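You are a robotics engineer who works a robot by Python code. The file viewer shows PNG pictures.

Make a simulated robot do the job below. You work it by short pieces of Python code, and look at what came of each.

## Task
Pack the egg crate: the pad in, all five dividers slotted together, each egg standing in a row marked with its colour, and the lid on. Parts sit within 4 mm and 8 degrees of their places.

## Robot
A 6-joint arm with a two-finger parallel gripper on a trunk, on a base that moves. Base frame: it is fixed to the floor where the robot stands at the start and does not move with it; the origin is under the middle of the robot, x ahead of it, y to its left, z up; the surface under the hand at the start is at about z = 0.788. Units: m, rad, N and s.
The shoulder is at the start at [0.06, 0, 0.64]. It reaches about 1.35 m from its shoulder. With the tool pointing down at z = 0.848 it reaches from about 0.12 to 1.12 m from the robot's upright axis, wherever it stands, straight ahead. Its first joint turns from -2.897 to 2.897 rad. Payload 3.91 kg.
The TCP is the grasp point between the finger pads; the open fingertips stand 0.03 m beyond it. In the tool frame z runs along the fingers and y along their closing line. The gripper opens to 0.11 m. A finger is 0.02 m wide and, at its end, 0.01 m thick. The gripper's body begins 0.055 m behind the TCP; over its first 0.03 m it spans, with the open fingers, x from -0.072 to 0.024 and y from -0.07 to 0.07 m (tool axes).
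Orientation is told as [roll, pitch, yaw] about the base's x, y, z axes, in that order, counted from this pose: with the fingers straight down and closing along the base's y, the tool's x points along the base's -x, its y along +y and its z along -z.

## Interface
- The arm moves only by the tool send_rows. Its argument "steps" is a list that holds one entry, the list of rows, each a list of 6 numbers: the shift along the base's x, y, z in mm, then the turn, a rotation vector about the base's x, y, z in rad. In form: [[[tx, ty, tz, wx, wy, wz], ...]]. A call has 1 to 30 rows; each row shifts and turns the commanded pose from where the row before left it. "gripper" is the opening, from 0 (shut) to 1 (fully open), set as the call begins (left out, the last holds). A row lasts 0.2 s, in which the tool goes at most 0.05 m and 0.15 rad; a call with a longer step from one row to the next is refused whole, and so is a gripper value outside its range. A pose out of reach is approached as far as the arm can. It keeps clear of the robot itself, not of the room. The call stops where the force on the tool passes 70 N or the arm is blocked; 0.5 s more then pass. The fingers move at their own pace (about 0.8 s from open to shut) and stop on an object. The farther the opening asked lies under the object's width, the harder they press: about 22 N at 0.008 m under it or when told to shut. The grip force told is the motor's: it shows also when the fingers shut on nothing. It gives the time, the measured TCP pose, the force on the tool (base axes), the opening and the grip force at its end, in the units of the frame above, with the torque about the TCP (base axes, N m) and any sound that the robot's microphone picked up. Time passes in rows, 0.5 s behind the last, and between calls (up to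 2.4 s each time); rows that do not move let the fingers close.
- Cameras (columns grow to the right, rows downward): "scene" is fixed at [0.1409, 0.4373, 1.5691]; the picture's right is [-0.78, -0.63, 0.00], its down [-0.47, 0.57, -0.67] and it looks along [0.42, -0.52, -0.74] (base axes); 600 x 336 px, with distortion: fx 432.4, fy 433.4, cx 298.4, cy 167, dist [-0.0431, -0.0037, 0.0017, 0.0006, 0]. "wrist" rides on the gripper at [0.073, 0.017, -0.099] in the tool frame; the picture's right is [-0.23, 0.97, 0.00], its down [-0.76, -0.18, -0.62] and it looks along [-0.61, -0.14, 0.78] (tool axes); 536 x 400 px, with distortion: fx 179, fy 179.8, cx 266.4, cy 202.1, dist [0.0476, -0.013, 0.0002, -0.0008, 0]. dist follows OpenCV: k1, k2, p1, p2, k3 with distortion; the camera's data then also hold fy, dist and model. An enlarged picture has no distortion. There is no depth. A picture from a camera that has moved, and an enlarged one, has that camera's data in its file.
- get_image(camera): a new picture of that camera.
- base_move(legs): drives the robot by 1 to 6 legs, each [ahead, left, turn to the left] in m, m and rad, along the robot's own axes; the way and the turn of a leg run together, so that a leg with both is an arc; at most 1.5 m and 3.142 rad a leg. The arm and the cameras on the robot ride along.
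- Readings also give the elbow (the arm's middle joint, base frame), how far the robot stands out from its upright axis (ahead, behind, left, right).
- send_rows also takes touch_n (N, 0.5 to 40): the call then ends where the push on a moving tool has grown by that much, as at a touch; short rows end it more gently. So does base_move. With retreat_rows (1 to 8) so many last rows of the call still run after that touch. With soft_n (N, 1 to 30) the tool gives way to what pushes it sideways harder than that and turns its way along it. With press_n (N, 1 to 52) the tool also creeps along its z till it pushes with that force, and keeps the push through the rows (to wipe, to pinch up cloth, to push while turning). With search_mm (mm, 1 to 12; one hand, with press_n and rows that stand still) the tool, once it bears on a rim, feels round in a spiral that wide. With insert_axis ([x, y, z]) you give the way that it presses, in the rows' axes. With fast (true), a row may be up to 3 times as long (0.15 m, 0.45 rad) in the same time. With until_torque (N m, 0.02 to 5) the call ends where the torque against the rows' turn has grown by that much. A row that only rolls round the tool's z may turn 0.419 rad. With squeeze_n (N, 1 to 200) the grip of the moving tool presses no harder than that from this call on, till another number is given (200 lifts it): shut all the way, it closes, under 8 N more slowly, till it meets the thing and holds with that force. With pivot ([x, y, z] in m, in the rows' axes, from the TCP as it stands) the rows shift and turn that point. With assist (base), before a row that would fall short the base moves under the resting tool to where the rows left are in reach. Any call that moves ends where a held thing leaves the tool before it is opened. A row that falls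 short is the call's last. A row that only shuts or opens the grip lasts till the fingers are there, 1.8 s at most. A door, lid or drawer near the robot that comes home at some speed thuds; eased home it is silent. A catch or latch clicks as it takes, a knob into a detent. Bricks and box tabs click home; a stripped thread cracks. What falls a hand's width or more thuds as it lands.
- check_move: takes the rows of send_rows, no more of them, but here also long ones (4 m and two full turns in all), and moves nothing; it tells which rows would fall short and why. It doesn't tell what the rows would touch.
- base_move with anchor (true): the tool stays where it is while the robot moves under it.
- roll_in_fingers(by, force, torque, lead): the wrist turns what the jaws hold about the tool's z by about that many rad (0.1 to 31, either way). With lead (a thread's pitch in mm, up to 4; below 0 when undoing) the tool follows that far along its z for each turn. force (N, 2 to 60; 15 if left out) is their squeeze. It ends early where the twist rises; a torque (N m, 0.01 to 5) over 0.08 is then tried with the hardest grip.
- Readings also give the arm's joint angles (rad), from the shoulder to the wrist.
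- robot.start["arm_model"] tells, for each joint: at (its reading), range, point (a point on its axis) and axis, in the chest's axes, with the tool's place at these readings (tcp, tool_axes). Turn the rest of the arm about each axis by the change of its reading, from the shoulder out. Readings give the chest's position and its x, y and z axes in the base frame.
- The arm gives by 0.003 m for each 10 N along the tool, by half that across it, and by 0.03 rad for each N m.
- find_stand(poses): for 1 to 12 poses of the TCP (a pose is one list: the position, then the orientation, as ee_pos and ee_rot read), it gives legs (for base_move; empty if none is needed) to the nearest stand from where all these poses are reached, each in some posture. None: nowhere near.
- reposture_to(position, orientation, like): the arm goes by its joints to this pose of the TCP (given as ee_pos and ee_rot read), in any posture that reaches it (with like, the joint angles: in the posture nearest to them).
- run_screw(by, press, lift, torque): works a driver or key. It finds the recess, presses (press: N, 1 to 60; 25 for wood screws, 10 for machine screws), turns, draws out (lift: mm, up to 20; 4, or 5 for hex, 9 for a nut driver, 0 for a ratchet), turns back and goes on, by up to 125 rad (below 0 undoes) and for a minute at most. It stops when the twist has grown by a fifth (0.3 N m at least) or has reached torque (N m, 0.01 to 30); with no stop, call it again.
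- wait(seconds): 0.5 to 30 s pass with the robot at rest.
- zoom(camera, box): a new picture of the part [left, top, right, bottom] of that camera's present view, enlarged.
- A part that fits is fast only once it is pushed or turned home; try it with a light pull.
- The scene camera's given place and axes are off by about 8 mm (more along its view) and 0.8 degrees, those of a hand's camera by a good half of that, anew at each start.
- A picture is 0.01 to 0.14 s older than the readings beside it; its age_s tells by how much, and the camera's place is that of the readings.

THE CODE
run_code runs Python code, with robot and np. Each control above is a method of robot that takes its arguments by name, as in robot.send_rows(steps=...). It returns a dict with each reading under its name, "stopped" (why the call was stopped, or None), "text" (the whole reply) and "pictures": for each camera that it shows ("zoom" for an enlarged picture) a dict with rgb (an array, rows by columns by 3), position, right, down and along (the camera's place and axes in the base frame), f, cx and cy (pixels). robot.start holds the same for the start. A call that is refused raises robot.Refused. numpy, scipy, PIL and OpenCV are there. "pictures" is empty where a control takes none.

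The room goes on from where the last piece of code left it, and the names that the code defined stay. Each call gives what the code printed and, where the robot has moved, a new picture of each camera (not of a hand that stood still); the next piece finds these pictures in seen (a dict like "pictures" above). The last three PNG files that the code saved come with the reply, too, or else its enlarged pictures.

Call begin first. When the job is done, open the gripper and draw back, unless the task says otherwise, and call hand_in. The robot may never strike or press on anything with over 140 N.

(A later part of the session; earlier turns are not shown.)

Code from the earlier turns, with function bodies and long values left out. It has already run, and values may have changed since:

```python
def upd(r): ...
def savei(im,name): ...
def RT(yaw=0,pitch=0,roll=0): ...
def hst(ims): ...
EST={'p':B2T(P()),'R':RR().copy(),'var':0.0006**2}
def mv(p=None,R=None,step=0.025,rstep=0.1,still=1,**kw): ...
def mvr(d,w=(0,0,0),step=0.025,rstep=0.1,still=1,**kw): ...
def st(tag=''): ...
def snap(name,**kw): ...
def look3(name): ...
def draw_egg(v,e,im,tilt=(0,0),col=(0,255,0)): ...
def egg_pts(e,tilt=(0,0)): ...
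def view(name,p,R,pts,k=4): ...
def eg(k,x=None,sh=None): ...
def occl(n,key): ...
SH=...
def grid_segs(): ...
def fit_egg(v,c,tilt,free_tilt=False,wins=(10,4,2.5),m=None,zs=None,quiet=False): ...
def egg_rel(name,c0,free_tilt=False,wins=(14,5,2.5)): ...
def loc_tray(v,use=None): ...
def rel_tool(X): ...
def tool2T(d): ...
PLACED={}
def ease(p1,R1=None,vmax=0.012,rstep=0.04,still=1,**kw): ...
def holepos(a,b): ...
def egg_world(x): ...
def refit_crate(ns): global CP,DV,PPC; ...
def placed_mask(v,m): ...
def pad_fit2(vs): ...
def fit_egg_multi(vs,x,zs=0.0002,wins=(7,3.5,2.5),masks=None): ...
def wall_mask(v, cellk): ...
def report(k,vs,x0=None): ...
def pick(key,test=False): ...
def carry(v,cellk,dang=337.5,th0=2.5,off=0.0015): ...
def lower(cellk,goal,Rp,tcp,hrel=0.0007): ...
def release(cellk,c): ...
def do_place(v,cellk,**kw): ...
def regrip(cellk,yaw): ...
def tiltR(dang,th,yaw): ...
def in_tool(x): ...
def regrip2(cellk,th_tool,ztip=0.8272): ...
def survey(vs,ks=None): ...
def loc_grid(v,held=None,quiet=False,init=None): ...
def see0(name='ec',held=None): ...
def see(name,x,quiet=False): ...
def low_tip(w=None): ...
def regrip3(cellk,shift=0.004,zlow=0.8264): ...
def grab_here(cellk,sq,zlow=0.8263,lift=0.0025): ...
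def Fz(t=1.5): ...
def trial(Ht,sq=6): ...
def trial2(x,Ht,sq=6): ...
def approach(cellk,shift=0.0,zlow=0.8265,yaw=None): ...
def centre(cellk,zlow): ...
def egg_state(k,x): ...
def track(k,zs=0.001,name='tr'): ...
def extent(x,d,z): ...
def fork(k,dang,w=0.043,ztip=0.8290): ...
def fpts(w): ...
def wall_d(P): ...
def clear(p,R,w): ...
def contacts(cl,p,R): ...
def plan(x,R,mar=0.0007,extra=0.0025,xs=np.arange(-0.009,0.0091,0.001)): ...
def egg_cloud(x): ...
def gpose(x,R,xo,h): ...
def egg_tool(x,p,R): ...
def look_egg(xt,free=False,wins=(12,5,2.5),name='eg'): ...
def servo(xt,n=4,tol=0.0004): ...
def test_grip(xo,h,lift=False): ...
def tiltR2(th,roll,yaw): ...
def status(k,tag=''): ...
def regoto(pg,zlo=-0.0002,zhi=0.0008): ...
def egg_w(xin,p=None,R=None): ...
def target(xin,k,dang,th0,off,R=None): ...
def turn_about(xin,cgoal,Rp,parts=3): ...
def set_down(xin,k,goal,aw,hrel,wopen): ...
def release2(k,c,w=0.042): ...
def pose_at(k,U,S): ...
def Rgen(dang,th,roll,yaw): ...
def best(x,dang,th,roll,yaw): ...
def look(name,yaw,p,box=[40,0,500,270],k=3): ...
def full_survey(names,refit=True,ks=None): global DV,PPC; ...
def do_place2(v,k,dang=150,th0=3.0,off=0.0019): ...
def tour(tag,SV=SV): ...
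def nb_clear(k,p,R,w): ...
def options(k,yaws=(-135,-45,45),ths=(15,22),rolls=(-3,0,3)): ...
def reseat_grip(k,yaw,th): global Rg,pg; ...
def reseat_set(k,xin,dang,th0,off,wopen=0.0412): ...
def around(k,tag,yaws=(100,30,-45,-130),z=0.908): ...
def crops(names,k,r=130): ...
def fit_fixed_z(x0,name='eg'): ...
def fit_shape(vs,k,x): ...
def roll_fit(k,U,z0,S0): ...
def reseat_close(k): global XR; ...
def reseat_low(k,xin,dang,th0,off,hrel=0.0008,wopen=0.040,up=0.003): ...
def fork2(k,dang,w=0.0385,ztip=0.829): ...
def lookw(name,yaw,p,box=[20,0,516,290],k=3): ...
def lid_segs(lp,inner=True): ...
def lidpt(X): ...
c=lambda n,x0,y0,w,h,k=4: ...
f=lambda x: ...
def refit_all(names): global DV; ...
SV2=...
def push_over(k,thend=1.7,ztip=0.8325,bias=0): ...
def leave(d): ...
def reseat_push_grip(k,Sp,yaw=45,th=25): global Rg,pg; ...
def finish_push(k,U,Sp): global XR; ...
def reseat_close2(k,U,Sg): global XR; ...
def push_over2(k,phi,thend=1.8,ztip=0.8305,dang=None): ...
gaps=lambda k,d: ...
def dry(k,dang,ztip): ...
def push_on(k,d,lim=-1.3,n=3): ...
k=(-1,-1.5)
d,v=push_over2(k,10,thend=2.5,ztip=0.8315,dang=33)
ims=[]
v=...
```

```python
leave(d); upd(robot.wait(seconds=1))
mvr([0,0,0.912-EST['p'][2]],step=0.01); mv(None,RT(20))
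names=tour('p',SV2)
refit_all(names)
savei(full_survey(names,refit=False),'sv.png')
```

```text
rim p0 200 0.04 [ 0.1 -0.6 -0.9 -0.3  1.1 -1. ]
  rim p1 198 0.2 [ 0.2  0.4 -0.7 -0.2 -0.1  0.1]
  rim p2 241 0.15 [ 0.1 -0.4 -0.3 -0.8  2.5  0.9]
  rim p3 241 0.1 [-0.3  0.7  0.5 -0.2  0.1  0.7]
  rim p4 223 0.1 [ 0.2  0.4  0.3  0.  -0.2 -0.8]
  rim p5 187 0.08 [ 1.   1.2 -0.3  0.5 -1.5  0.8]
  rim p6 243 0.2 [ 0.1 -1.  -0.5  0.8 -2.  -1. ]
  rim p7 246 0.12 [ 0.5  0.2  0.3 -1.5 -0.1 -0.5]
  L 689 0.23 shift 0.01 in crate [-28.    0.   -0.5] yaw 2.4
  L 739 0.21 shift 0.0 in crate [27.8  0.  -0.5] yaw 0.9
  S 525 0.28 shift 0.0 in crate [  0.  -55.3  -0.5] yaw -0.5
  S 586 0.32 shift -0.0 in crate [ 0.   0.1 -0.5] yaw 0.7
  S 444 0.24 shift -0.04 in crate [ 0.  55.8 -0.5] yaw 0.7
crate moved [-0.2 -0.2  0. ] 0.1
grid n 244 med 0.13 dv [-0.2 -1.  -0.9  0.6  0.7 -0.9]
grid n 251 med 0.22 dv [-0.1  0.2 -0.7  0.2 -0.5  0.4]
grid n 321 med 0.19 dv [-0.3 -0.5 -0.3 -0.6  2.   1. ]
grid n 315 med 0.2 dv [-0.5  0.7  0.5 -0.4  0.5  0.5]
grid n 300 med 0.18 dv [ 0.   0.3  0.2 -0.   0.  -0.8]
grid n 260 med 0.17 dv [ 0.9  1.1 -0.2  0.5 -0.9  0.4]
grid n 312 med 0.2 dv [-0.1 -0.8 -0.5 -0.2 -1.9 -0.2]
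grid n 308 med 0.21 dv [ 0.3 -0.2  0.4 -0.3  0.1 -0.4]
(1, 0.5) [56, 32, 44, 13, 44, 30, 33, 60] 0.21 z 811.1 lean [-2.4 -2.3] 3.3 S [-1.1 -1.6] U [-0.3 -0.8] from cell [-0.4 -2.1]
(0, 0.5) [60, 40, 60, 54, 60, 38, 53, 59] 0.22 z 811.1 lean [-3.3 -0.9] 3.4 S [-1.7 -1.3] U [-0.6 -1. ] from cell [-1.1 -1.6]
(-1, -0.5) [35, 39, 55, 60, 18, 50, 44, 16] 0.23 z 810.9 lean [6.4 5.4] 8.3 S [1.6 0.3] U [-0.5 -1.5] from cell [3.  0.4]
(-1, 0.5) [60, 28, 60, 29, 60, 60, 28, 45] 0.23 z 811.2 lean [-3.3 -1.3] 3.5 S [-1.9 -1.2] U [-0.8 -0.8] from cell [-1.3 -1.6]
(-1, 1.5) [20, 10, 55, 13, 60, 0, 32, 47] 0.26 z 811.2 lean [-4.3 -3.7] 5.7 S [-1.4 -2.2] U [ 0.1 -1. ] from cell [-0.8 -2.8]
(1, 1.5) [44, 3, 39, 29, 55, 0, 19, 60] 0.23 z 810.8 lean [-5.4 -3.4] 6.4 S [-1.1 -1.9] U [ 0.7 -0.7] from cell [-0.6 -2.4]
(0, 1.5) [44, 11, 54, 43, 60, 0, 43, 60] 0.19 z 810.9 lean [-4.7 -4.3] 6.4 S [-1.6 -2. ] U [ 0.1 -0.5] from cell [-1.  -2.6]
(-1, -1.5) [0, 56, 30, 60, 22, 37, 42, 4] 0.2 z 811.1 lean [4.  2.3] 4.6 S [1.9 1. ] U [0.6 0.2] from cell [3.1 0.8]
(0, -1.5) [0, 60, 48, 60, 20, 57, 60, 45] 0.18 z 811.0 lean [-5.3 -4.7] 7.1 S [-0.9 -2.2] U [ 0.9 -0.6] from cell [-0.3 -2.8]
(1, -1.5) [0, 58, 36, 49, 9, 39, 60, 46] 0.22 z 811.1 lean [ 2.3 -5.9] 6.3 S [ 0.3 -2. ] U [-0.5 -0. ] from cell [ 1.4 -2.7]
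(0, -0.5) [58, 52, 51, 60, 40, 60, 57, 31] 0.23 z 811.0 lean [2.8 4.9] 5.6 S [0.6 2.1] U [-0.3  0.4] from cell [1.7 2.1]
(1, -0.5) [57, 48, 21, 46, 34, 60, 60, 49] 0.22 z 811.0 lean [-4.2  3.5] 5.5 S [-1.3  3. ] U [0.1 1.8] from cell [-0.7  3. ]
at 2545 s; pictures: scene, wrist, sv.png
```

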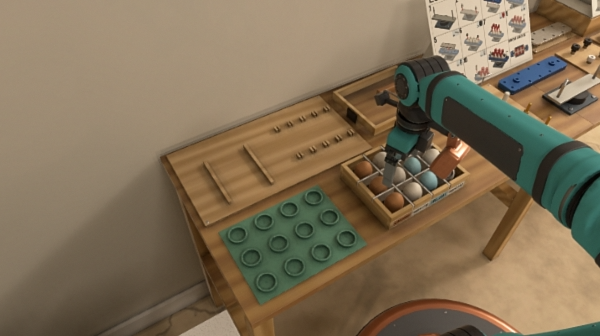

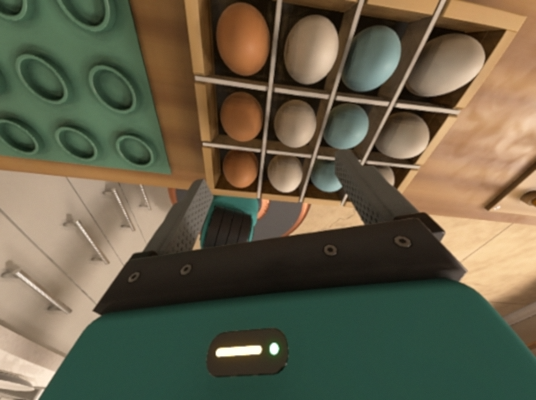

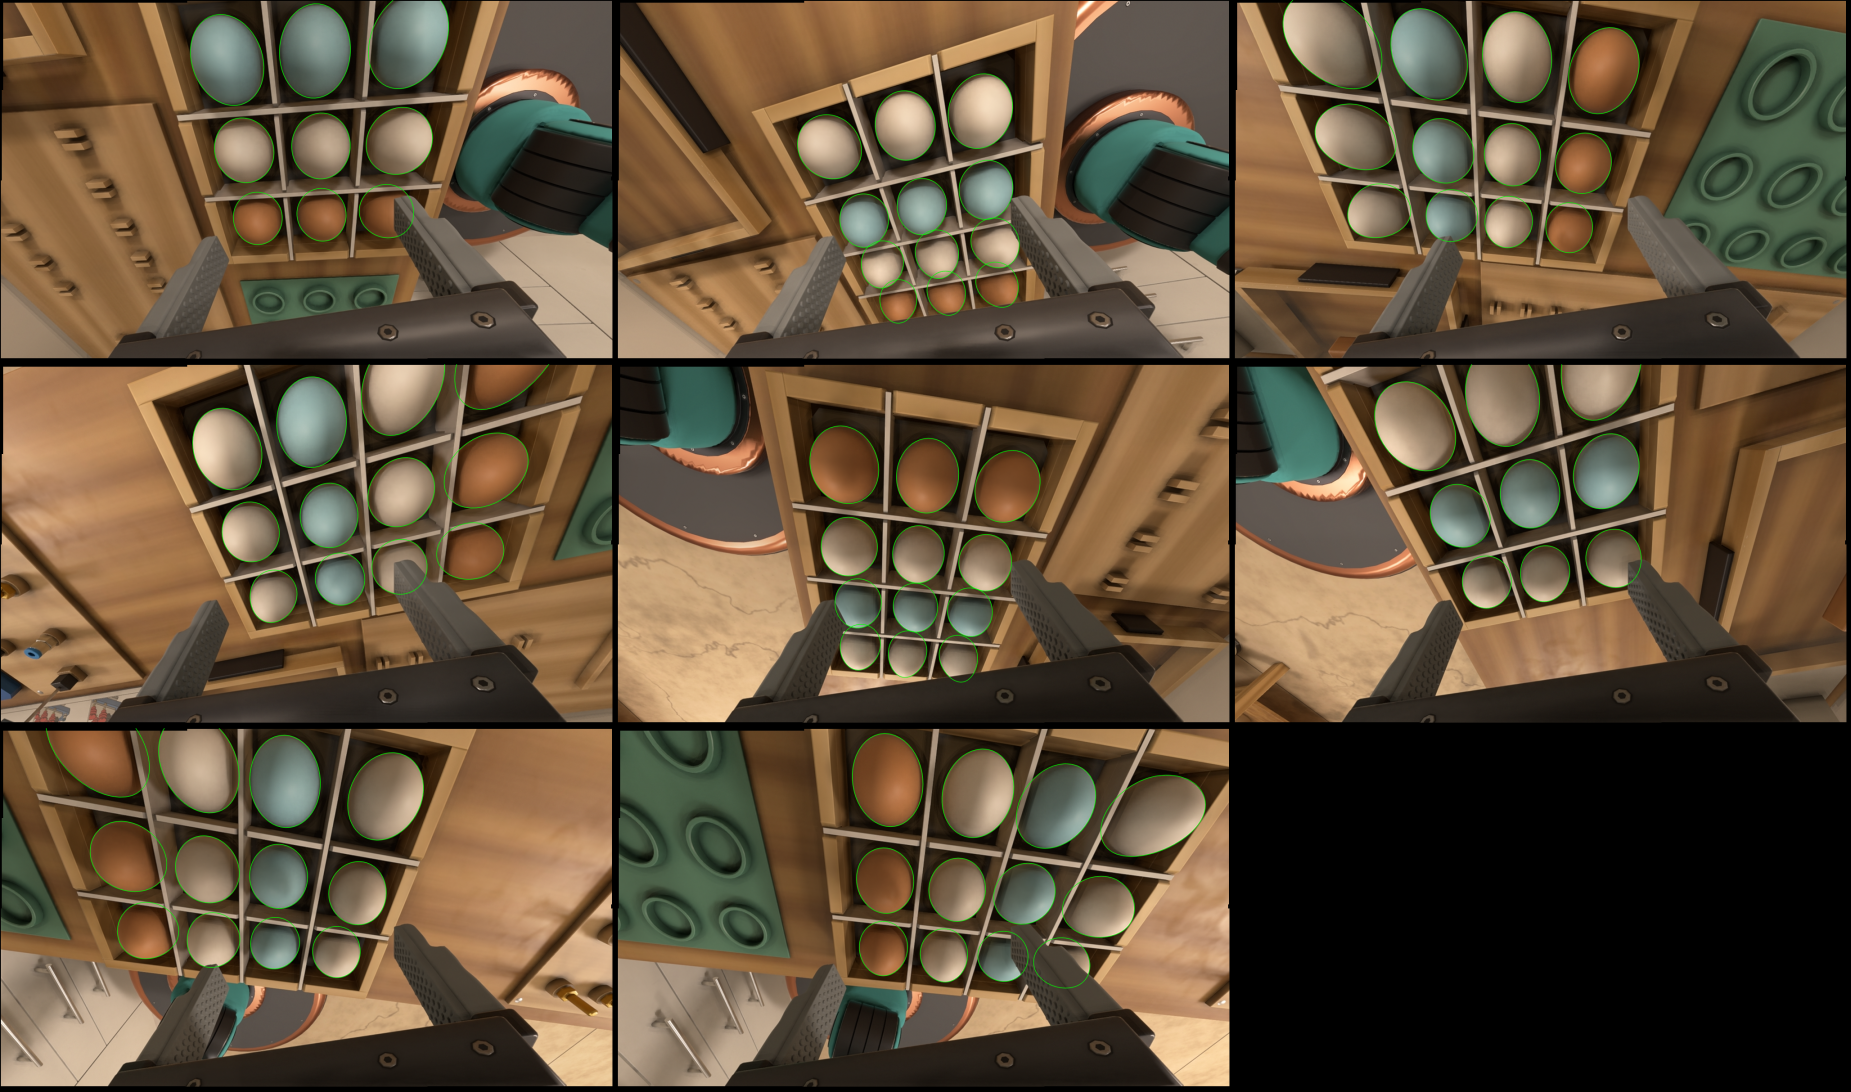

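```python
k=(-1,-0.5); dry(k,235,0.8315); dry(k,230,0.8315); dry((0,-1.5),25,0.8315); dry((0,-1.5),30,0.8315)
mv(None,RT(-90))
d,v=push_over2(k,245,thend=1.5,ztip=0.8315,dang=233); savei(v['im'],'a.png'); st()
```

```text
(-1, -0.5) 235 0.8315 yaw -35 w 36.3 nb [np.float64(10.2), np.float64(8.5), np.float64(7.1)]
(-1, -0.5) 230 0.8315 yaw -40 w 36.3 nb [np.float64(11.6), np.float64(10.9), np.float64(9.9)]
(0, -1.5) 25 0.8315 yaw -65 w 36.3 nb [np.float64(4.9), np.float64(8.2), np.float64(5.3)]
(0, -1.5) 30 0.8315 yaw -60 w 36.3 nb [np.float64(6.3), np.float64(8.8), np.float64(7.1)]
(-1, -0.5) dang 233 w 36.3 nb [np.float64(10.7), np.float64(9.4), np.float64(8.2)]
trim [-0.8  0.6  5.4]
 rollfit n 36 med 0.27 S [1.6 0.3] in tool [ -0.1  -2.4 -51.4] [-8.2  2.2]
  w 0.0366 gap 2.7 move [-5.6 -5.2  2.7]
 rollfit n 49 med 0.26 S [-0.4 -2.5] in tool [  0.4   4.  -52.6] [1.9 2.2]
  n [49] med 0.14 S [-0.3 -2.6] U [-0.2 -1.6] lean [-0.2 -3. ] z 810.9 tool [-3.3 -5.8] low 833.5 F [-0.1 -0.1 -0.1]
 est [ 377.5 -143.7  863.6] meas [ 378.3 -143.7  862.8] rpyT [   4.   -3. -639.] F [-0.1 -0.1 -0.1] Tq [-0.   -0.02  0.  ] w 0.0366 ff 0.0
at 2559 s; pictures: scene, wrist, a.png
```

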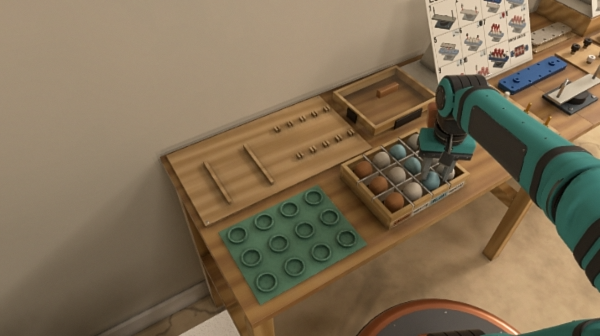

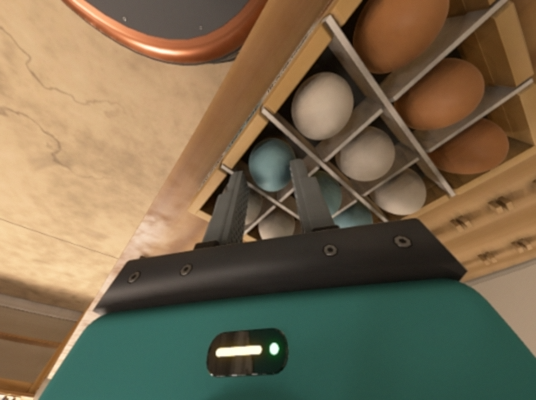

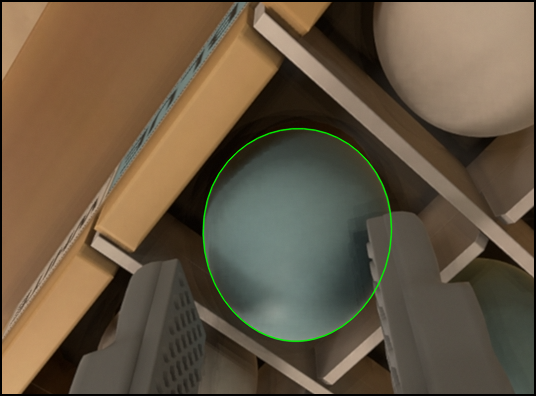

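```python
ims=[]
for i in range(2):
    r_=mvr(np.r_[d*0.001+np.array([-0.0006,0]),0.0004],step=0.0008,still=2,touch_n=1.5); v=track(k,zs=0.0004); ims.append(v['im'])
    S,U,lv=egg_state(k,PLACED[k])
    if r_['stopped'] or np.degrees(lv[0])<-1.5: break
savei(hst(ims),'a.png'); st()
```

```text
n [49] med 0.11 S [-0.7 -2.3] U [-0.1 -1.4] lean [-1.7 -2.9] z 810.8 tool [-4.9 -5.5] low 833.8 F [0.7 0.1 0.5]
 est [ 375.9 -143.3  863.9] meas [ 374.9 -143.9  863.4] rpyT [   4.   -3. -639.] F [0.7 0.1 0.5] Tq [-0.02 -0.04  0.01] w 0.0367 ff 0.3
at 2560 s; pictures: scene, wrist, a.png
```

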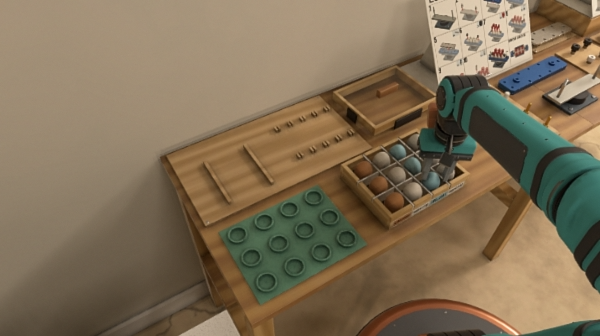

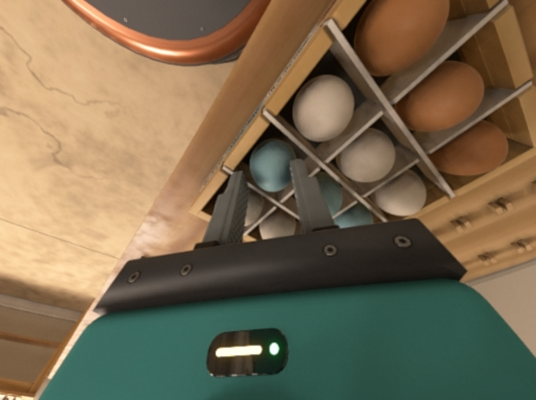

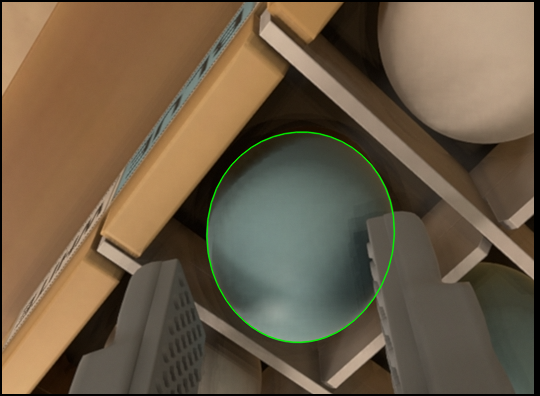

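```python
leave(d); upd(robot.wait(seconds=1)); v=track(k,zs=0.0004); ims=[v['im']]
k=(0,-1.5); dry(k,20,0.8315)
d,v=push_over2(k,335,thend=2.5,ztip=0.8315,dang=20); ims.append(v['im']); savei(hst(ims),'a.png'); st()
```

```text
n [53] med 0.19 S [-0.6 -2.3] U [ 0.1 -1.4] lean [-2.  -2.7] z 811.2 tool [-3.6 -6.2] low 861.1 F [-0.3  0.2 -0.1]
(0, -1.5) 20 0.8315 yaw -70 w 36.3 nb [np.float64(4.7), np.float64(7.5), np.float64(4.3)]
(0, -1.5) dang 20 w 36.3 nb [np.float64(4.7), np.float64(7.5), np.float64(4.3)]
trim [-2.6  1.2 -0.6]
 rollfit n 41 med 0.2 S [-0.8 -2.3] in tool [ -1.    1.7 -50.9] [6.7 3.1]
  w 0.0368 gap 2.1 move [5.9 3.  2.4]
 rollfit n 37 med 0.2 S [ 1.7 -1.6] in tool [  0.1  -4.1 -52.8] [-1.   3.7]
  n [39] med 0.08 S [ 1.8 -1.6] U [ 1.2 -0.5] lean [ 1.7 -3.4] z 810.9 tool [ 5.8 -0.2] low 833.7 F [ 0.2  0.3 -0. ]
 est [ 442.7 -193.3  863.8] meas [ 442.7 -194.2  863.5] rpyT [   -2.    -2. -1224.] F [ 0.2  0.3 -0. ] Tq [-0.02 -0.01  0.  ] w 0.0368 ff 0.0
at 2571 s; pictures: scene, wrist, a.png
```

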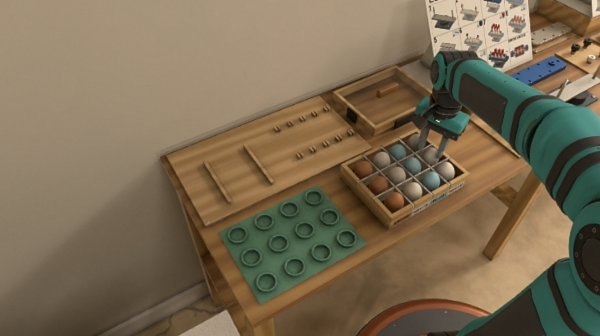

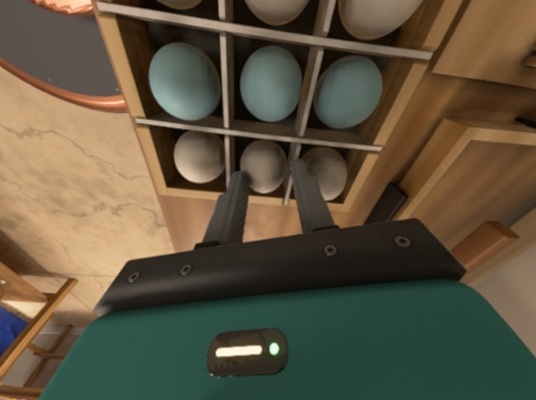

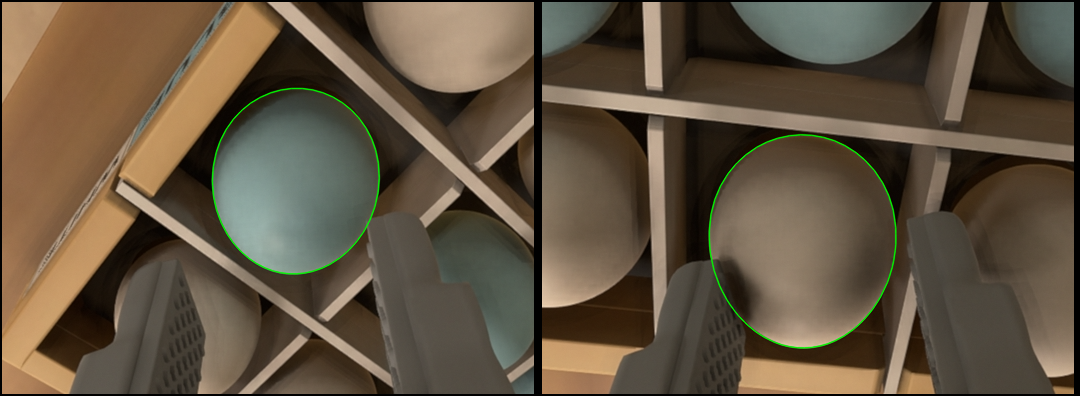

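```python
ims=[]
for i in range(3):
    r_=mvr(np.r_[d*0.0009,0.0003],step=0.0008,still=2,touch_n=1.5); v=track(k,zs=0.0004); ims.append(v['im'])
    S,U,lv=egg_state(k,PLACED[k])
    if r_['stopped'] or np.degrees(np.arctan2(lv[1],lv[0]))>-32: break
savei(hst(ims),'a.png'); st()
```

```text
n [38] med 0.08 S [ 1.8 -1.6] U [ 1.2 -0.4] lean [ 1.8 -3.4] z 810.8 tool [ 5.8 -0.2] low 833.7 F [-0.1  0.6 -0.2]
  n [20] med 0.58 S [ 0.8 -3.5] U [ 0. -4.] lean [2.3 1.5] z 811.5 tool [7.3 0.4] low 833.6 F [ 0.  -0.   0.2]
 est [ 444.2 -192.7  863.7] meas [ 445.6 -193.8  863.6] rpyT [   -2.    -2. -1224.] F [ 0.  -0.   0.2] Tq [-0.02 -0.02 -0.02] w 0.0368 ff 0.0
at 2573 s; pictures: scene, wrist, a.png
```

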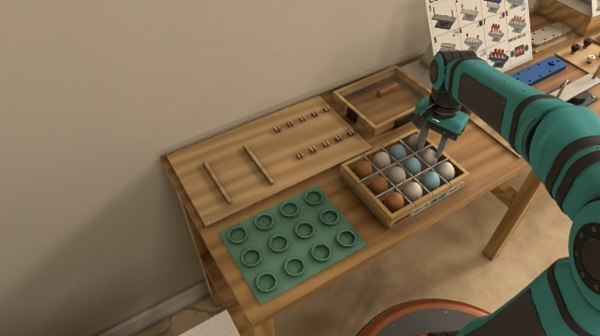

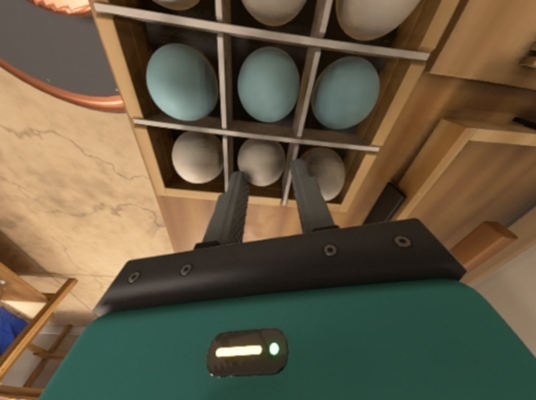

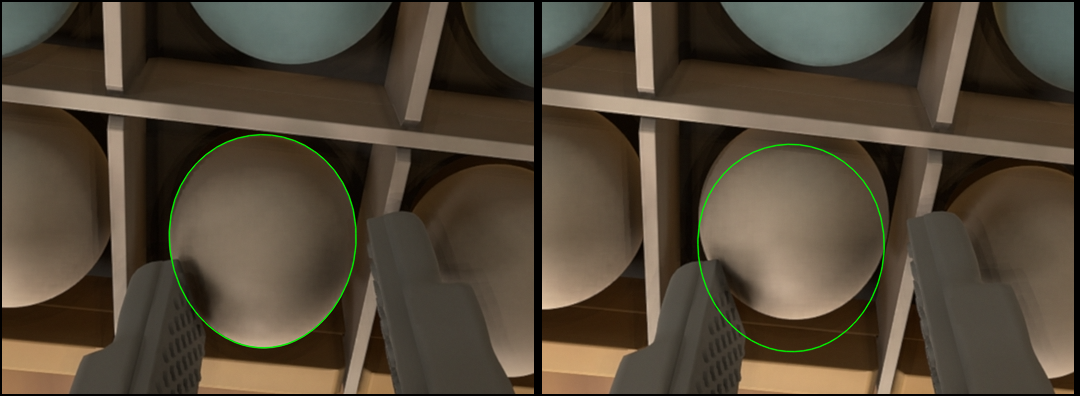

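```python
U=np.array([0.0011,-0.0005]); xt=roll_fit(k,U,0.8109,np.array([0.002,0.001])); c,a=egg_w(xt); PLACED[k]=np.r_[c,-np.arcsin(a[1]),np.arcsin(a[0])]
v=track(k,zs=0.0004); savei(v['im'],'a.png')
```

```text
rollfit n 20 med 1.39 S [2.1 0.9] in tool [ -2.6  -4.3 -52.8] [-4.1 -2.6]
  n [24] med 0.24 S [0.3 2.7] U [-3.7  2.4] lean [12.   0.8] z 811.7 tool [7.3 0.4] low 833.6 F [ 0.  -0.   0.2]
at 2573 s; pictures: a.png
```

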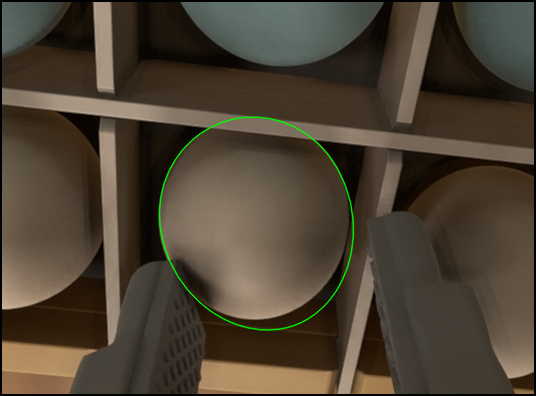

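```python
def refind(k,U,zs=0.0004):
    g=see0(); v=snap('tr',box=[200,105,330,205],k=4); v['dv']=g['dv'].copy(); cand=[]
    for a in range(22,360,45):
        x0=pose_at(k,U,0.0023*np.array([np.cos(np.radians(a)),np.sin(np.radians(a))])); x0[2]=0.8109; PLACED[k]=x0; m=wall_mask(v,k)
        xx,n,med=fit_egg_multi([v],x0,zs=zs,wins=(6,4,2.5),masks=[m]); cand.append((sum(n)/(med+0.3),xx,n,med))
    _,x,n,med=max(cand,key=lambda c:c[0]); PLACED[k]=x; S,U,lv=egg_state(k,x)
    print('  n',n,'med',round(med,2),'S',(S*1000).round(1),'U',(U*1000).round(1),'lean',np.degrees(lv).round(1),'z',round(x[2]*1000,1))
    v['im']=draw_egg(v,np.r_[x[:3],SH],v['rgb'].copy(),x[3:]); return v
v=refind(k,np.array([0.0011,-0.0005])); savei(v['im'],'a.png')
```

```text
n [31] med 0.09 S [1.2 2.1] U [ 1.4 -1.3] lean [-0.6 10.1] z 811.1
at 2573 s; pictures: a.png
```

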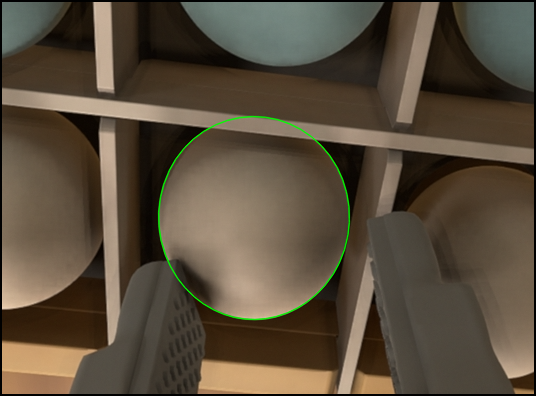

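```python
leave(d); upd(robot.wait(seconds=1))
names=around(k,'r',yaws=(100,15,-70,-160))
full_survey(names,refit=False,ks=[(0,-1.5),(-1,-1.5),(1,-1.5),(-1,-0.5),(0,-0.5)]); savei(crops(names,k),'a.png')
```

```text
grid n 303 med 0.24 dv [ 0.8 -0.5  0.3  0.3 -1.  -1.9]
grid n 257 med 0.12 dv [ 0.5  0.4  0.4 -0.4  0.7 -1.4]
grid n 277 med 0.23 dv [-0.4  1.1  0.   0.7  1.5  1.1]
grid n 151 med 0.21 dv [ 0.3  1.   0.5  0.4  0.  -0.6]
(0, -1.5) [45, 42, 52, 54] 0.23 z 810.8 lean [0.8 9.7] 9.7 S [1.  2.1] U [ 0.7 -1.2] from cell [1.9 2.5]
(-1, -1.5) [38, 42, 60, 30] 0.18 z 811.1 lean [4.1 2.2] 4.6 S [2.  0.9] U [0.7 0.2] from cell [3.2 0.8]
(1, -1.5) [60, 37, 42, 42] 0.17 z 811.0 lean [ 2.8 -6.4] 7.0 S [ 0.2 -2. ] U [-0.8  0.1] from cell [ 1.3 -2.8]
(-1, -0.5) [17, 60, 49, 39] 0.19 z 811.1 lean [-0.7 -3.3] 3.4 S [-0.6 -2.5] U [-0.3 -1.4] from cell [ 0.3 -3.1]
(0, -0.5) [48, 58, 35, 36] 0.22 z 810.9 lean [3.1 5.1] 6.0 S [0.6 2. ] U [-0.5  0.3] from cell [1.7 2.1]
at 2595 s; pictures: scene, wrist, a.png
```

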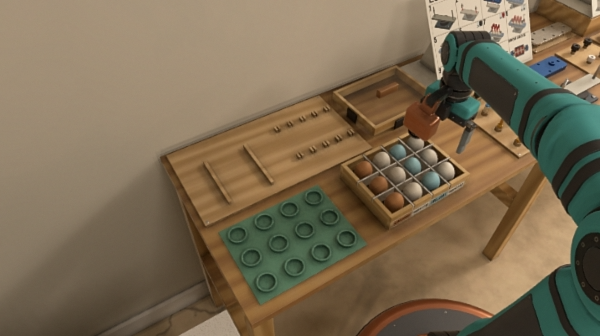

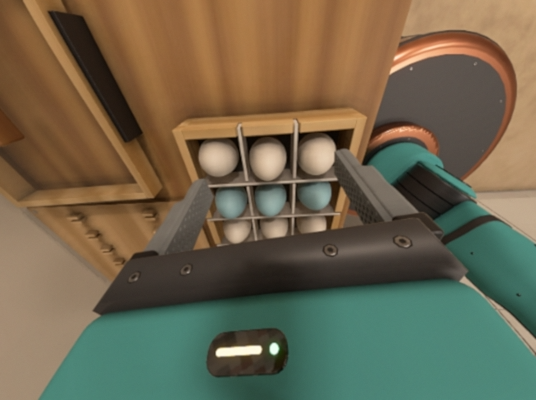

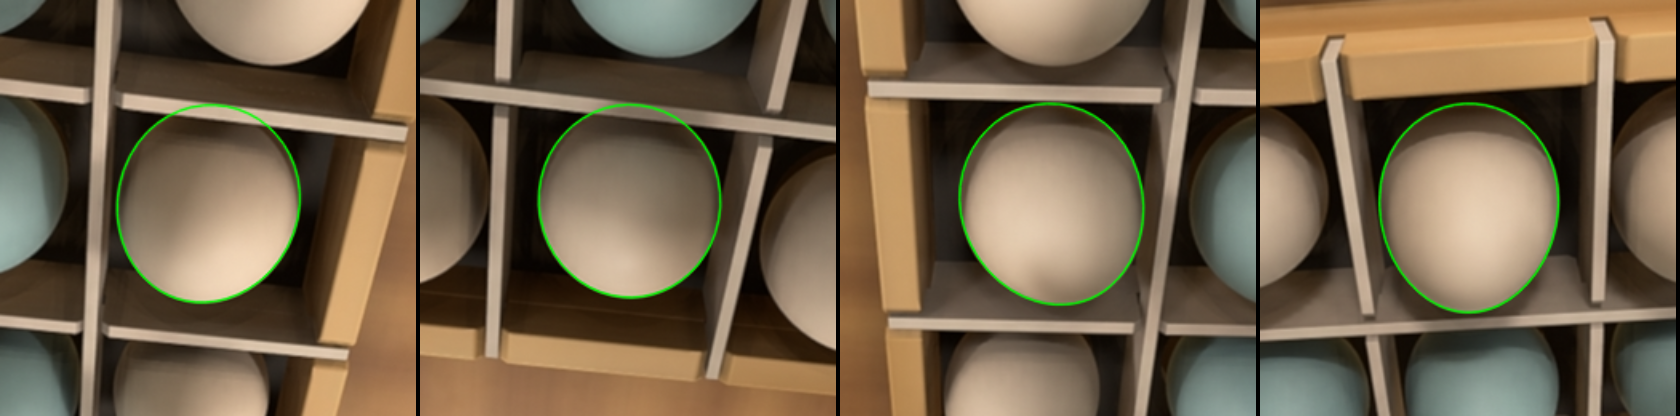

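```python
dry(k,280,0.8315)
mv(None,RT(40))
d,v=push_over2(k,305,thend=1.5,ztip=0.8315,dang=280); savei(v['im'],'a.png'); st()
```

```text
(0, -1.5) 280 0.8315 yaw 10 w 36.3 nb [np.float64(7.4), np.float64(11.6), np.float64(16.8)]
(0, -1.5) dang 280 w 36.3 nb [np.float64(7.4), np.float64(11.6), np.float64(16.8)]
trim [ 0.2 -1.   0.1]
 rollfit n 38 med 0.27 S [1.  2.3] in tool [ -1.   -1.9 -51.2] [-9.6  2.6]
  w 0.0377 gap 2.5 move [ 0.  -9.   3.3]
 rollfit n 50 med 0.27 S [ 2.1 -1.2] in tool [  0.1   4.9 -54.9] [1.2 4.1]
  n [50] med 0.3 S [ 2.3 -1.2] U [ 0.6 -1.1] lean [ 5.  -0.5] z 810.4 tool [ 3.1 -5.8] low 835.8 F [-0.2  0.1 -0.2]
 est [ 440.1 -199.   865.9] meas [ 440.5 -199.8  864.5] rpyT [ -5.   0. 176.] F [-0.2  0.1 -0.2] Tq [0.03 0.02 0.01] w 0.0377 ff 0.0
at 2607 s; pictures: scene, wrist, a.png
```

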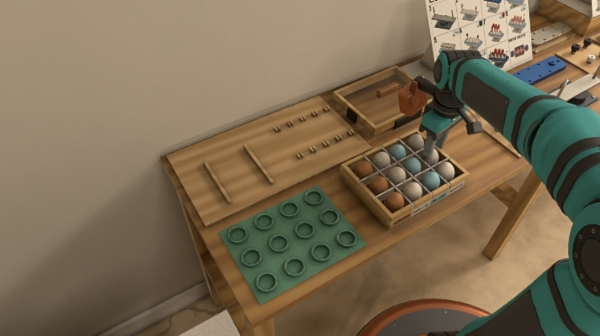

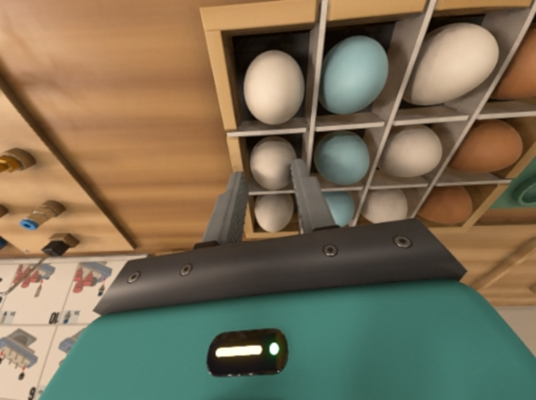

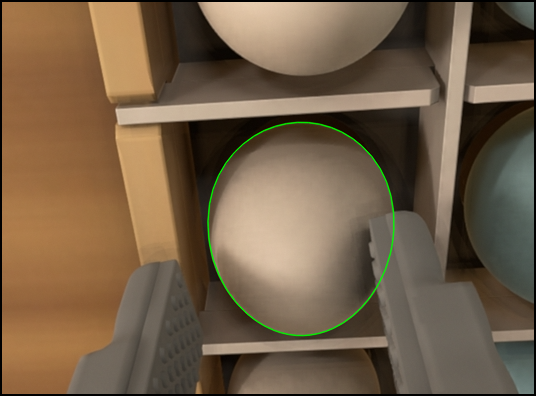

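```python
ims=[]
for i in range(4):
    r_=mvr(np.r_[-0.0007,-0.0008,0.0003],step=0.0006,still=2,touch_n=1.5); v=track(k,zs=0.0004); ims.append(v['im'])
    S,U,lv=egg_state(k,PLACED[k])
    if r_['stopped'] or np.degrees(np.arctan2(lv[1],lv[0]))<-52: break
savei(hst(ims),'a.png'); st()
```

```text
n [48] med 0.28 S [ 2.3 -1.2] U [ 0.6 -1.1] lean [ 5.  -0.5] z 810.4 tool [ 1.5 -6.6] low 835.5 F [-0.1  0.2  0. ]
  n [49] med 0.27 S [ 2.3 -1.2] U [ 0.6 -1. ] lean [ 5.  -0.6] z 810.4 tool [ 1.3 -7.1] low 836.4 F [-0.3 -0.  -0. ]
  n [48] med 0.28 S [ 1.7 -1.5] U [ 0.7 -1. ] lean [ 2.9 -1.6] z 811.2 tool [ 0.7 -8.1] low 836.2 F [-0.1  0.2  0.2]
  n [43] med 0.25 S [ 1.5 -1.8] U [ 0.8 -1. ] lean [ 2.1 -2.5] z 810.9 tool [-0.1 -9.2] low 837.0 F [0.4 0.4 0.1]
 est [ 436.9 -202.3  867.1] meas [ 437.4 -203.1  865.4] rpyT [ -4.   2. 176.] F [0.4 0.4 0.1] Tq [0.01 0.01 0.02] w 0.0366 ff 0.1
at 2612 s; pictures: scene, wrist
```

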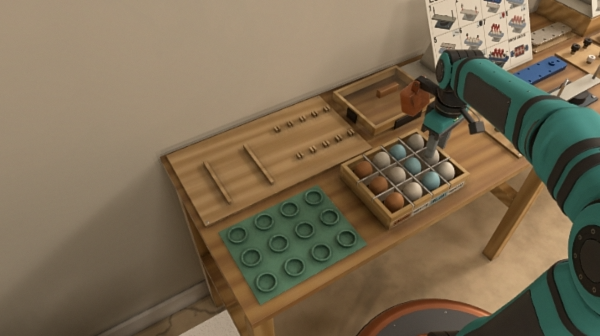

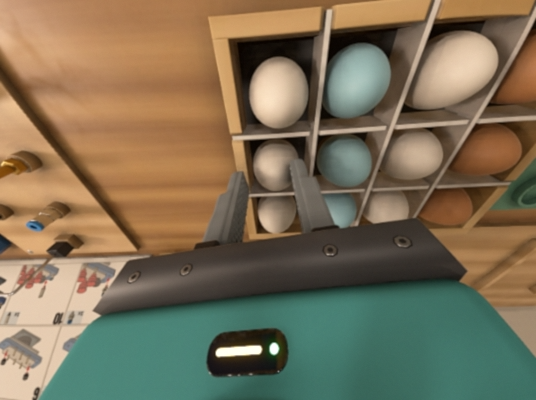

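```python
r_=mvr(np.r_[0.0003,-0.0018,0.0003],step=0.002,still=2,touch_n=2.0); v=refind(k,np.array([0.0007,-0.001])); savei(v['im'],'a.png'); st(); print((EST['p'][:2]-holepos(*k)[:2])*1000)
```

```text
n [40] med 0.22 S [ 1.  -2.4] U [ 1.3 -0.5] lean [-1.  -5.6] z 811.1
 est [ 437.  -203.6  867. ] meas [ 437.7 -203.4  866.8] rpyT [ -4.   2. 176.] F [-0.6  0.4  0.2] Tq [0.03 0.   0.02] w 0.0366 ff 0.3
[  0.1045 -10.4752]
at 2613 s; pictures: scene, wrist, a.png
```

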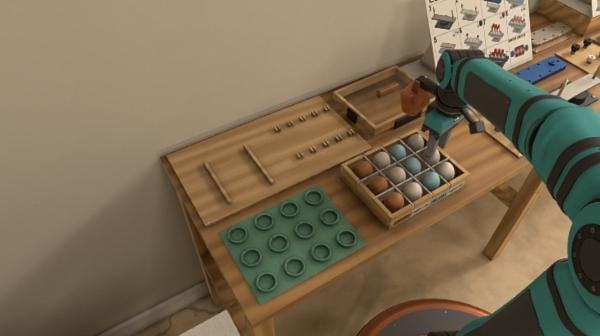

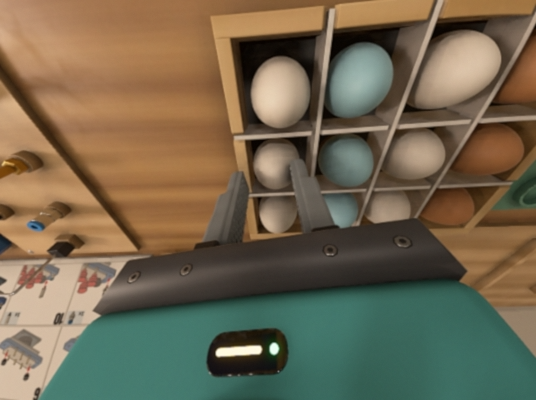

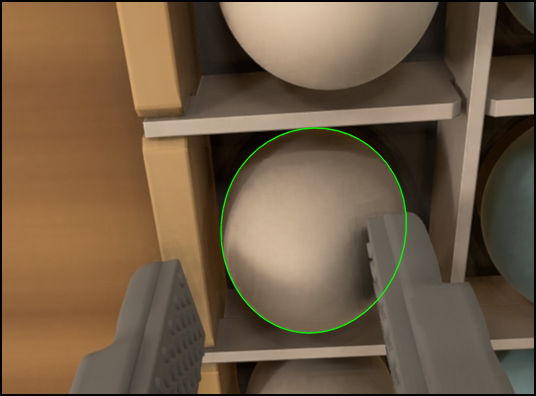

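```python
leave(d); upd(robot.wait(seconds=3)); v=refind(k,np.array([0.0009,-0.0007]))
names=tour('p',SV2)
refit_all(names)
savei(full_survey(names,refit=False),'sv.png')
```

```text
n [51] med 0.21 S [ 1.  -2.3] U [ 1.4 -0.1] lean [-1.2 -6.3] z 810.4
  rim p0 200 0.05 [-1.8  0.4  0.1  0.2  0.4  0.4]
  rim p1 200 0.15 [ 0.1  0.7  0.6 -0.6  0.  -0.3]
  rim p2 230 0.17 [-0.7 -0.1  0.1 -0.3  0.4 -0.9]
  rim p3 240 0.1 [ 1.1  0.9  0.1  0.8  0.  -0.1]
  rim p4 213 0.15 [ 0.6  0.9 -0.3  0.4 -0.4  0.3]
  rim p5 187 0.06 [ 0.5  0.2  1.3 -0.2 -0.4  0.7]
  rim p6 242 0.2 [-1.1 -0.6  0.1  1.4 -2.5 -2.7]
  rim p7 248 0.11 [ 0.3 -0.1 -0.2 -0.6 -0.2 -0. ]
  L 741 0.24 shift -0.0 in crate [-28.    0.   -0.5] yaw 2.5
  L 724 0.23 shift 0.01 in crate [27.9  0.  -0.5] yaw 1.0
  S 508 0.25 shift -0.01 in crate [  0.  -55.3  -0.5] yaw -0.3
  S 593 0.3 shift -0.02 in crate [ 0.   0.1 -0.5] yaw 0.6
  S 439 0.23 shift 0.02 in crate [-0.  55.9 -0.5] yaw 0.6
crate moved [ 0.1 -0.3  0. ] 0.3
grid n 256 med 0.15 dv [-1.8 -0.4  0.1  1.8  0.1  1. ]
grid n 256 med 0.2 dv [ 0.2  0.3  0.6  0.  -0.   0. ]
grid n 319 med 0.2 dv [-0.9 -0.4  0.2 -0.  -0.  -0.7]
grid n 330 med 0.2 dv [ 1.2  0.6  0.1  0.8  0.3 -0.1]
grid n 290 med 0.2 dv [ 0.7  0.6 -0.3  0.4 -0.2  0.6]
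grid n 266 med 0.18 dv [ 0.7  0.   1.3 -0.4  0.   0.4]
grid n 318 med 0.2 dv [-1.1 -0.6  0.2  0.3 -2.6 -1.6]
grid n 304 med 0.2 dv [ 0.3 -0.7 -0.2  0.5 -0.1  0.3]
(1, 0.5) [60, 32, 44, 12, 42, 28, 31, 60] 0.19 z 811.1 lean [-2.4 -2.7] 3.7 S [-1.1 -1.7] U [-0.2 -0.8] from cell [-0.3 -2.2]
(0, 0.5) [60, 39, 60, 54, 58, 37, 53, 59] 0.22 z 811.1 lean [-3.4 -0.9] 3.5 S [-1.7 -1.3] U [-0.6 -1. ] from cell [-1.1 -1.7]
(-1, -0.5) [33, 36, 42, 55, 24, 53, 44, 23] 0.2 z 811.1 lean [-0.8 -3.8] 3.9 S [-0.6 -2.4] U [-0.3 -1.1] from cell [ 0.2 -3. ]
(-1, 0.5) [60, 28, 53, 29, 57, 60, 28, 45] 0.24 z 811.1 lean [-3.4 -1.5] 3.7 S [-1.9 -1.3] U [-0.8 -0.8] from cell [-1.2 -1.7]
(-1, 1.5) [22, 11, 57, 13, 60, 0, 32, 47] 0.27 z 811.1 lean [-4.6 -3.8] 6.0 S [-1.4 -2.2] U [ 0.1 -0.9] from cell [-0.8 -2.8]
(1, 1.5) [44, 3, 41, 29, 55, 0, 19, 60] 0.25 z 810.8 lean [-5.3 -3.6] 6.4 S [-1.1 -1.9] U [ 0.7 -0.7] from cell [-0.6 -2.4]
(0, 1.5) [44, 10, 55, 44, 60, 0, 43, 60] 0.19 z 810.9 lean [-4.7 -4.6] 6.6 S [-1.6 -1.9] U [ 0.  -0.4] from cell [-1.  -2.5]
(-1, -1.5) [0, 56, 25, 60, 24, 35, 42, 5] 0.19 z 811.1 lean [4.3 2.1] 4.8 S [2.  0.9] U [0.5 0.2] from cell [3.2 0.7]
(0, -1.5) [0, 58, 47, 60, 17, 58, 59, 45] 0.19 z 811.0 lean [-1.7 -6.4] 6.6 S [ 0.7 -2.3] U [ 1.3 -0.2] from cell [ 1.5 -3.1]
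(1, -1.5) [0, 58, 38, 48, 8, 39, 60, 46] 0.23 z 811.1 lean [ 2.3 -6.1] 6.6 S [ 0.3 -2. ] U [-0.5  0.1] from cell [ 1.4 -2.7]
(0, -0.5) [48, 51, 51, 58, 40, 60, 59, 33] 0.22 z 811.0 lean [2.8 5.3] 6.0 S [0.6 2. ] U [-0.4  0.2] from cell [1.7 2.1]
(1, -0.5) [58, 47, 24, 46, 33, 60, 60, 49] 0.22 z 811.0 lean [-4.2  3.6] 5.5 S [-1.3  3. ] U [0.1 1.8] from cell [-0.7  3. ]
at 2644 s; pictures: scene, wrist, sv.png
```

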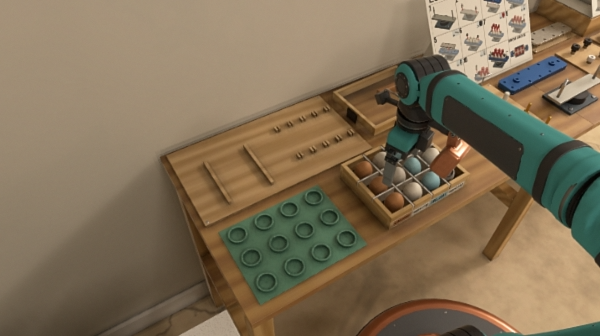

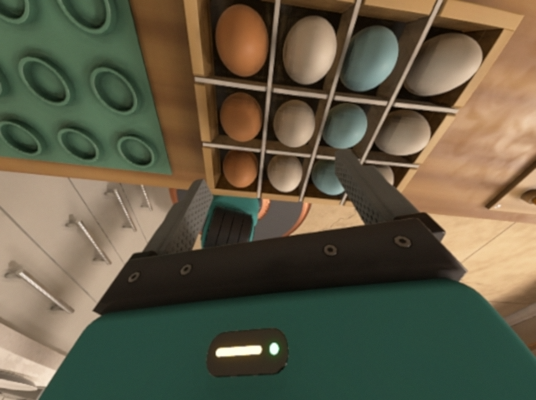

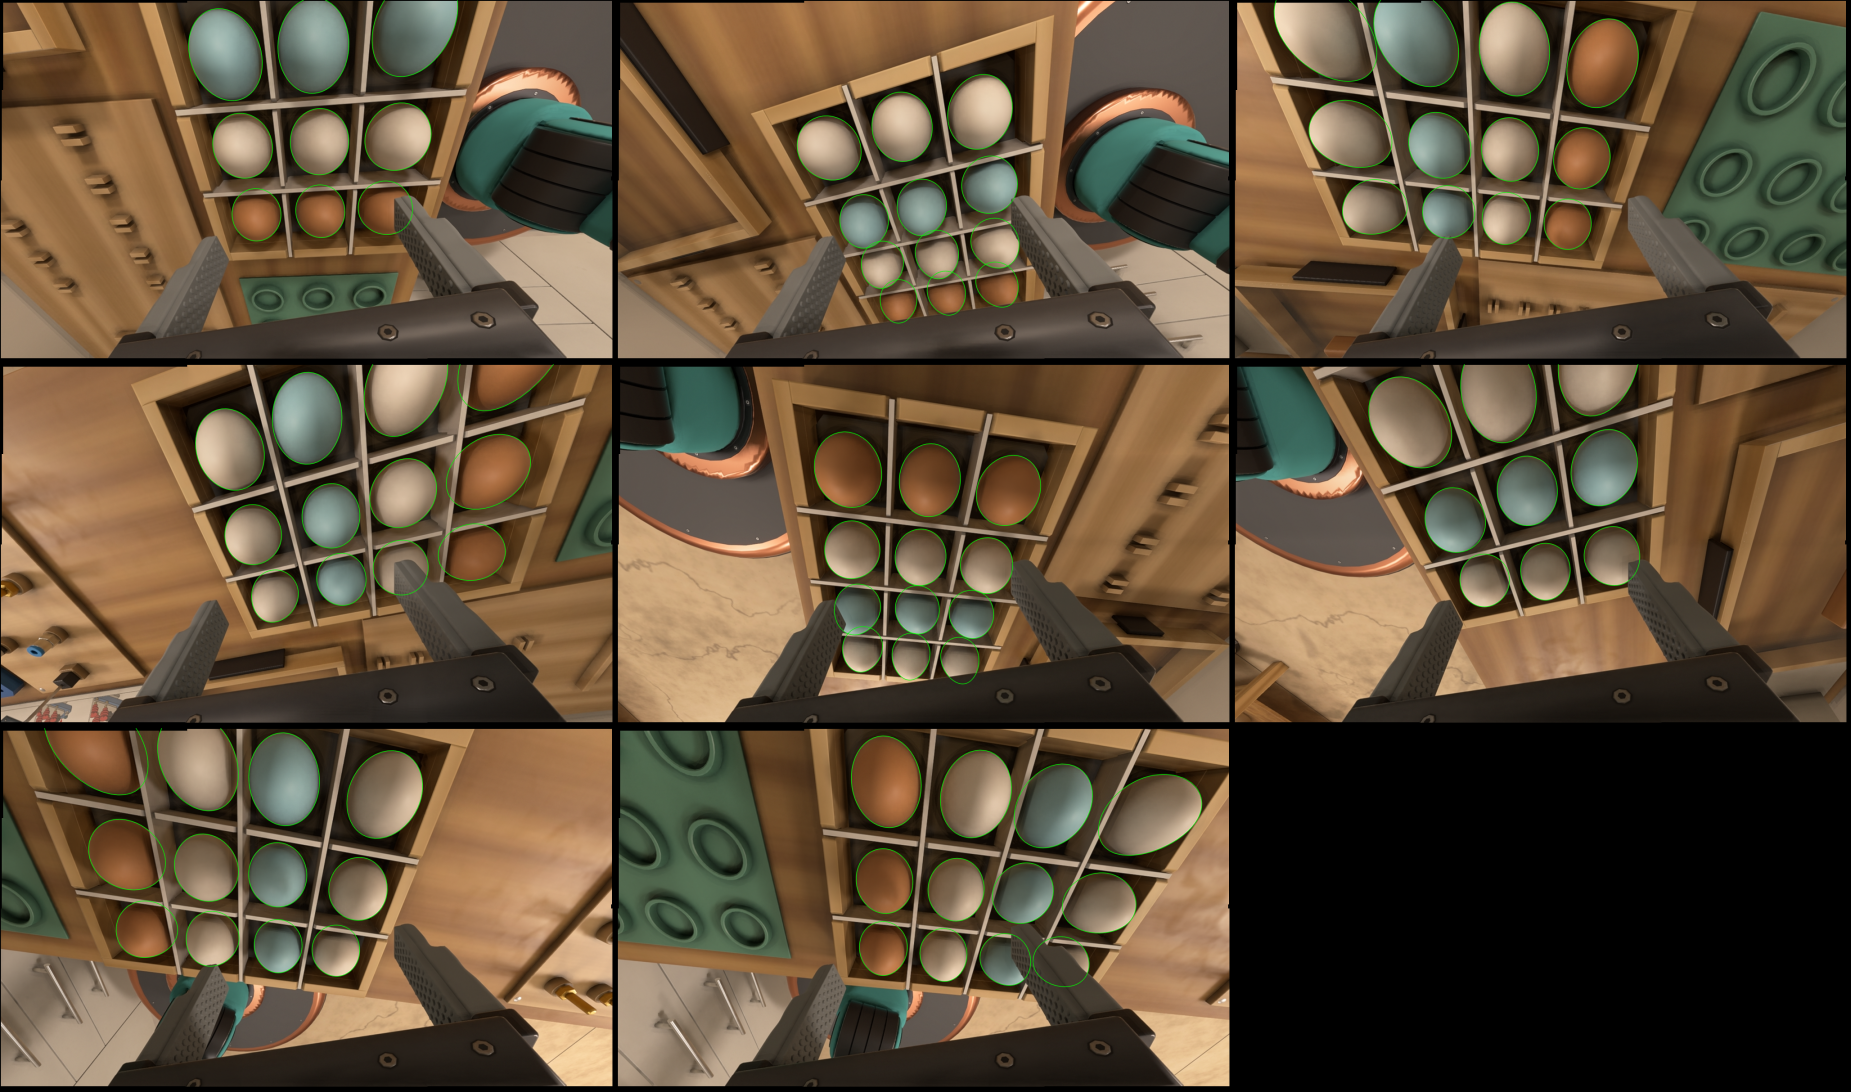

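```python
k=(0,-1.5); x_before=PLACED[k].copy()
upd(robot.wait(seconds=30))
names=around(k,'r',yaws=(100,15,-70,-160))
full_survey(names,refit=False,ks=[(0,-1.5),(-1,-1.5),(1,-1.5)]); savei(crops(names,k),'a.png')
dry(k,348,0.8315)
```

```text
grid n 312 med 0.23 dv [-1.4  0.6  0.2  0.1 -1.2 -0.6]
grid n 264 med 0.17 dv [-0.3  0.   0.3 -0.1  0.6  0.6]
grid n 283 med 0.23 dv [-0.2  0.3  0.8  0.5  0.3 -0. ]
grid n 138 med 0.22 dv [-0.6 -0.6 -0.8 -0.3  0.3 -2. ]
(0, -1.5) [45, 58, 53, 46] 0.2 z 811.0 lean [-1.6 -6.6] 6.8 S [ 0.7 -2.3] U [ 1.2 -0.1] from cell [ 1.5 -3.1]
(-1, -1.5) [39, 42, 60, 30] 0.18 z 811.1 lean [4.1 2.2] 4.7 S [2.1 0.9] U [0.6 0.1] from cell [3.2 0.7]
(1, -1.5) [60, 38, 41, 45] 0.17 z 811.0 lean [ 2.9 -6.5] 7.1 S [ 0.2 -2. ] U [-0.8  0.2] from cell [ 1.3 -2.8]
(0, -1.5) 348 0.8315 yaw 78 w 36.1 nb [np.float64(7.3), np.float64(6.1), np.float64(2.6)]
at 2690 s; pictures: scene, wrist, a.png
```

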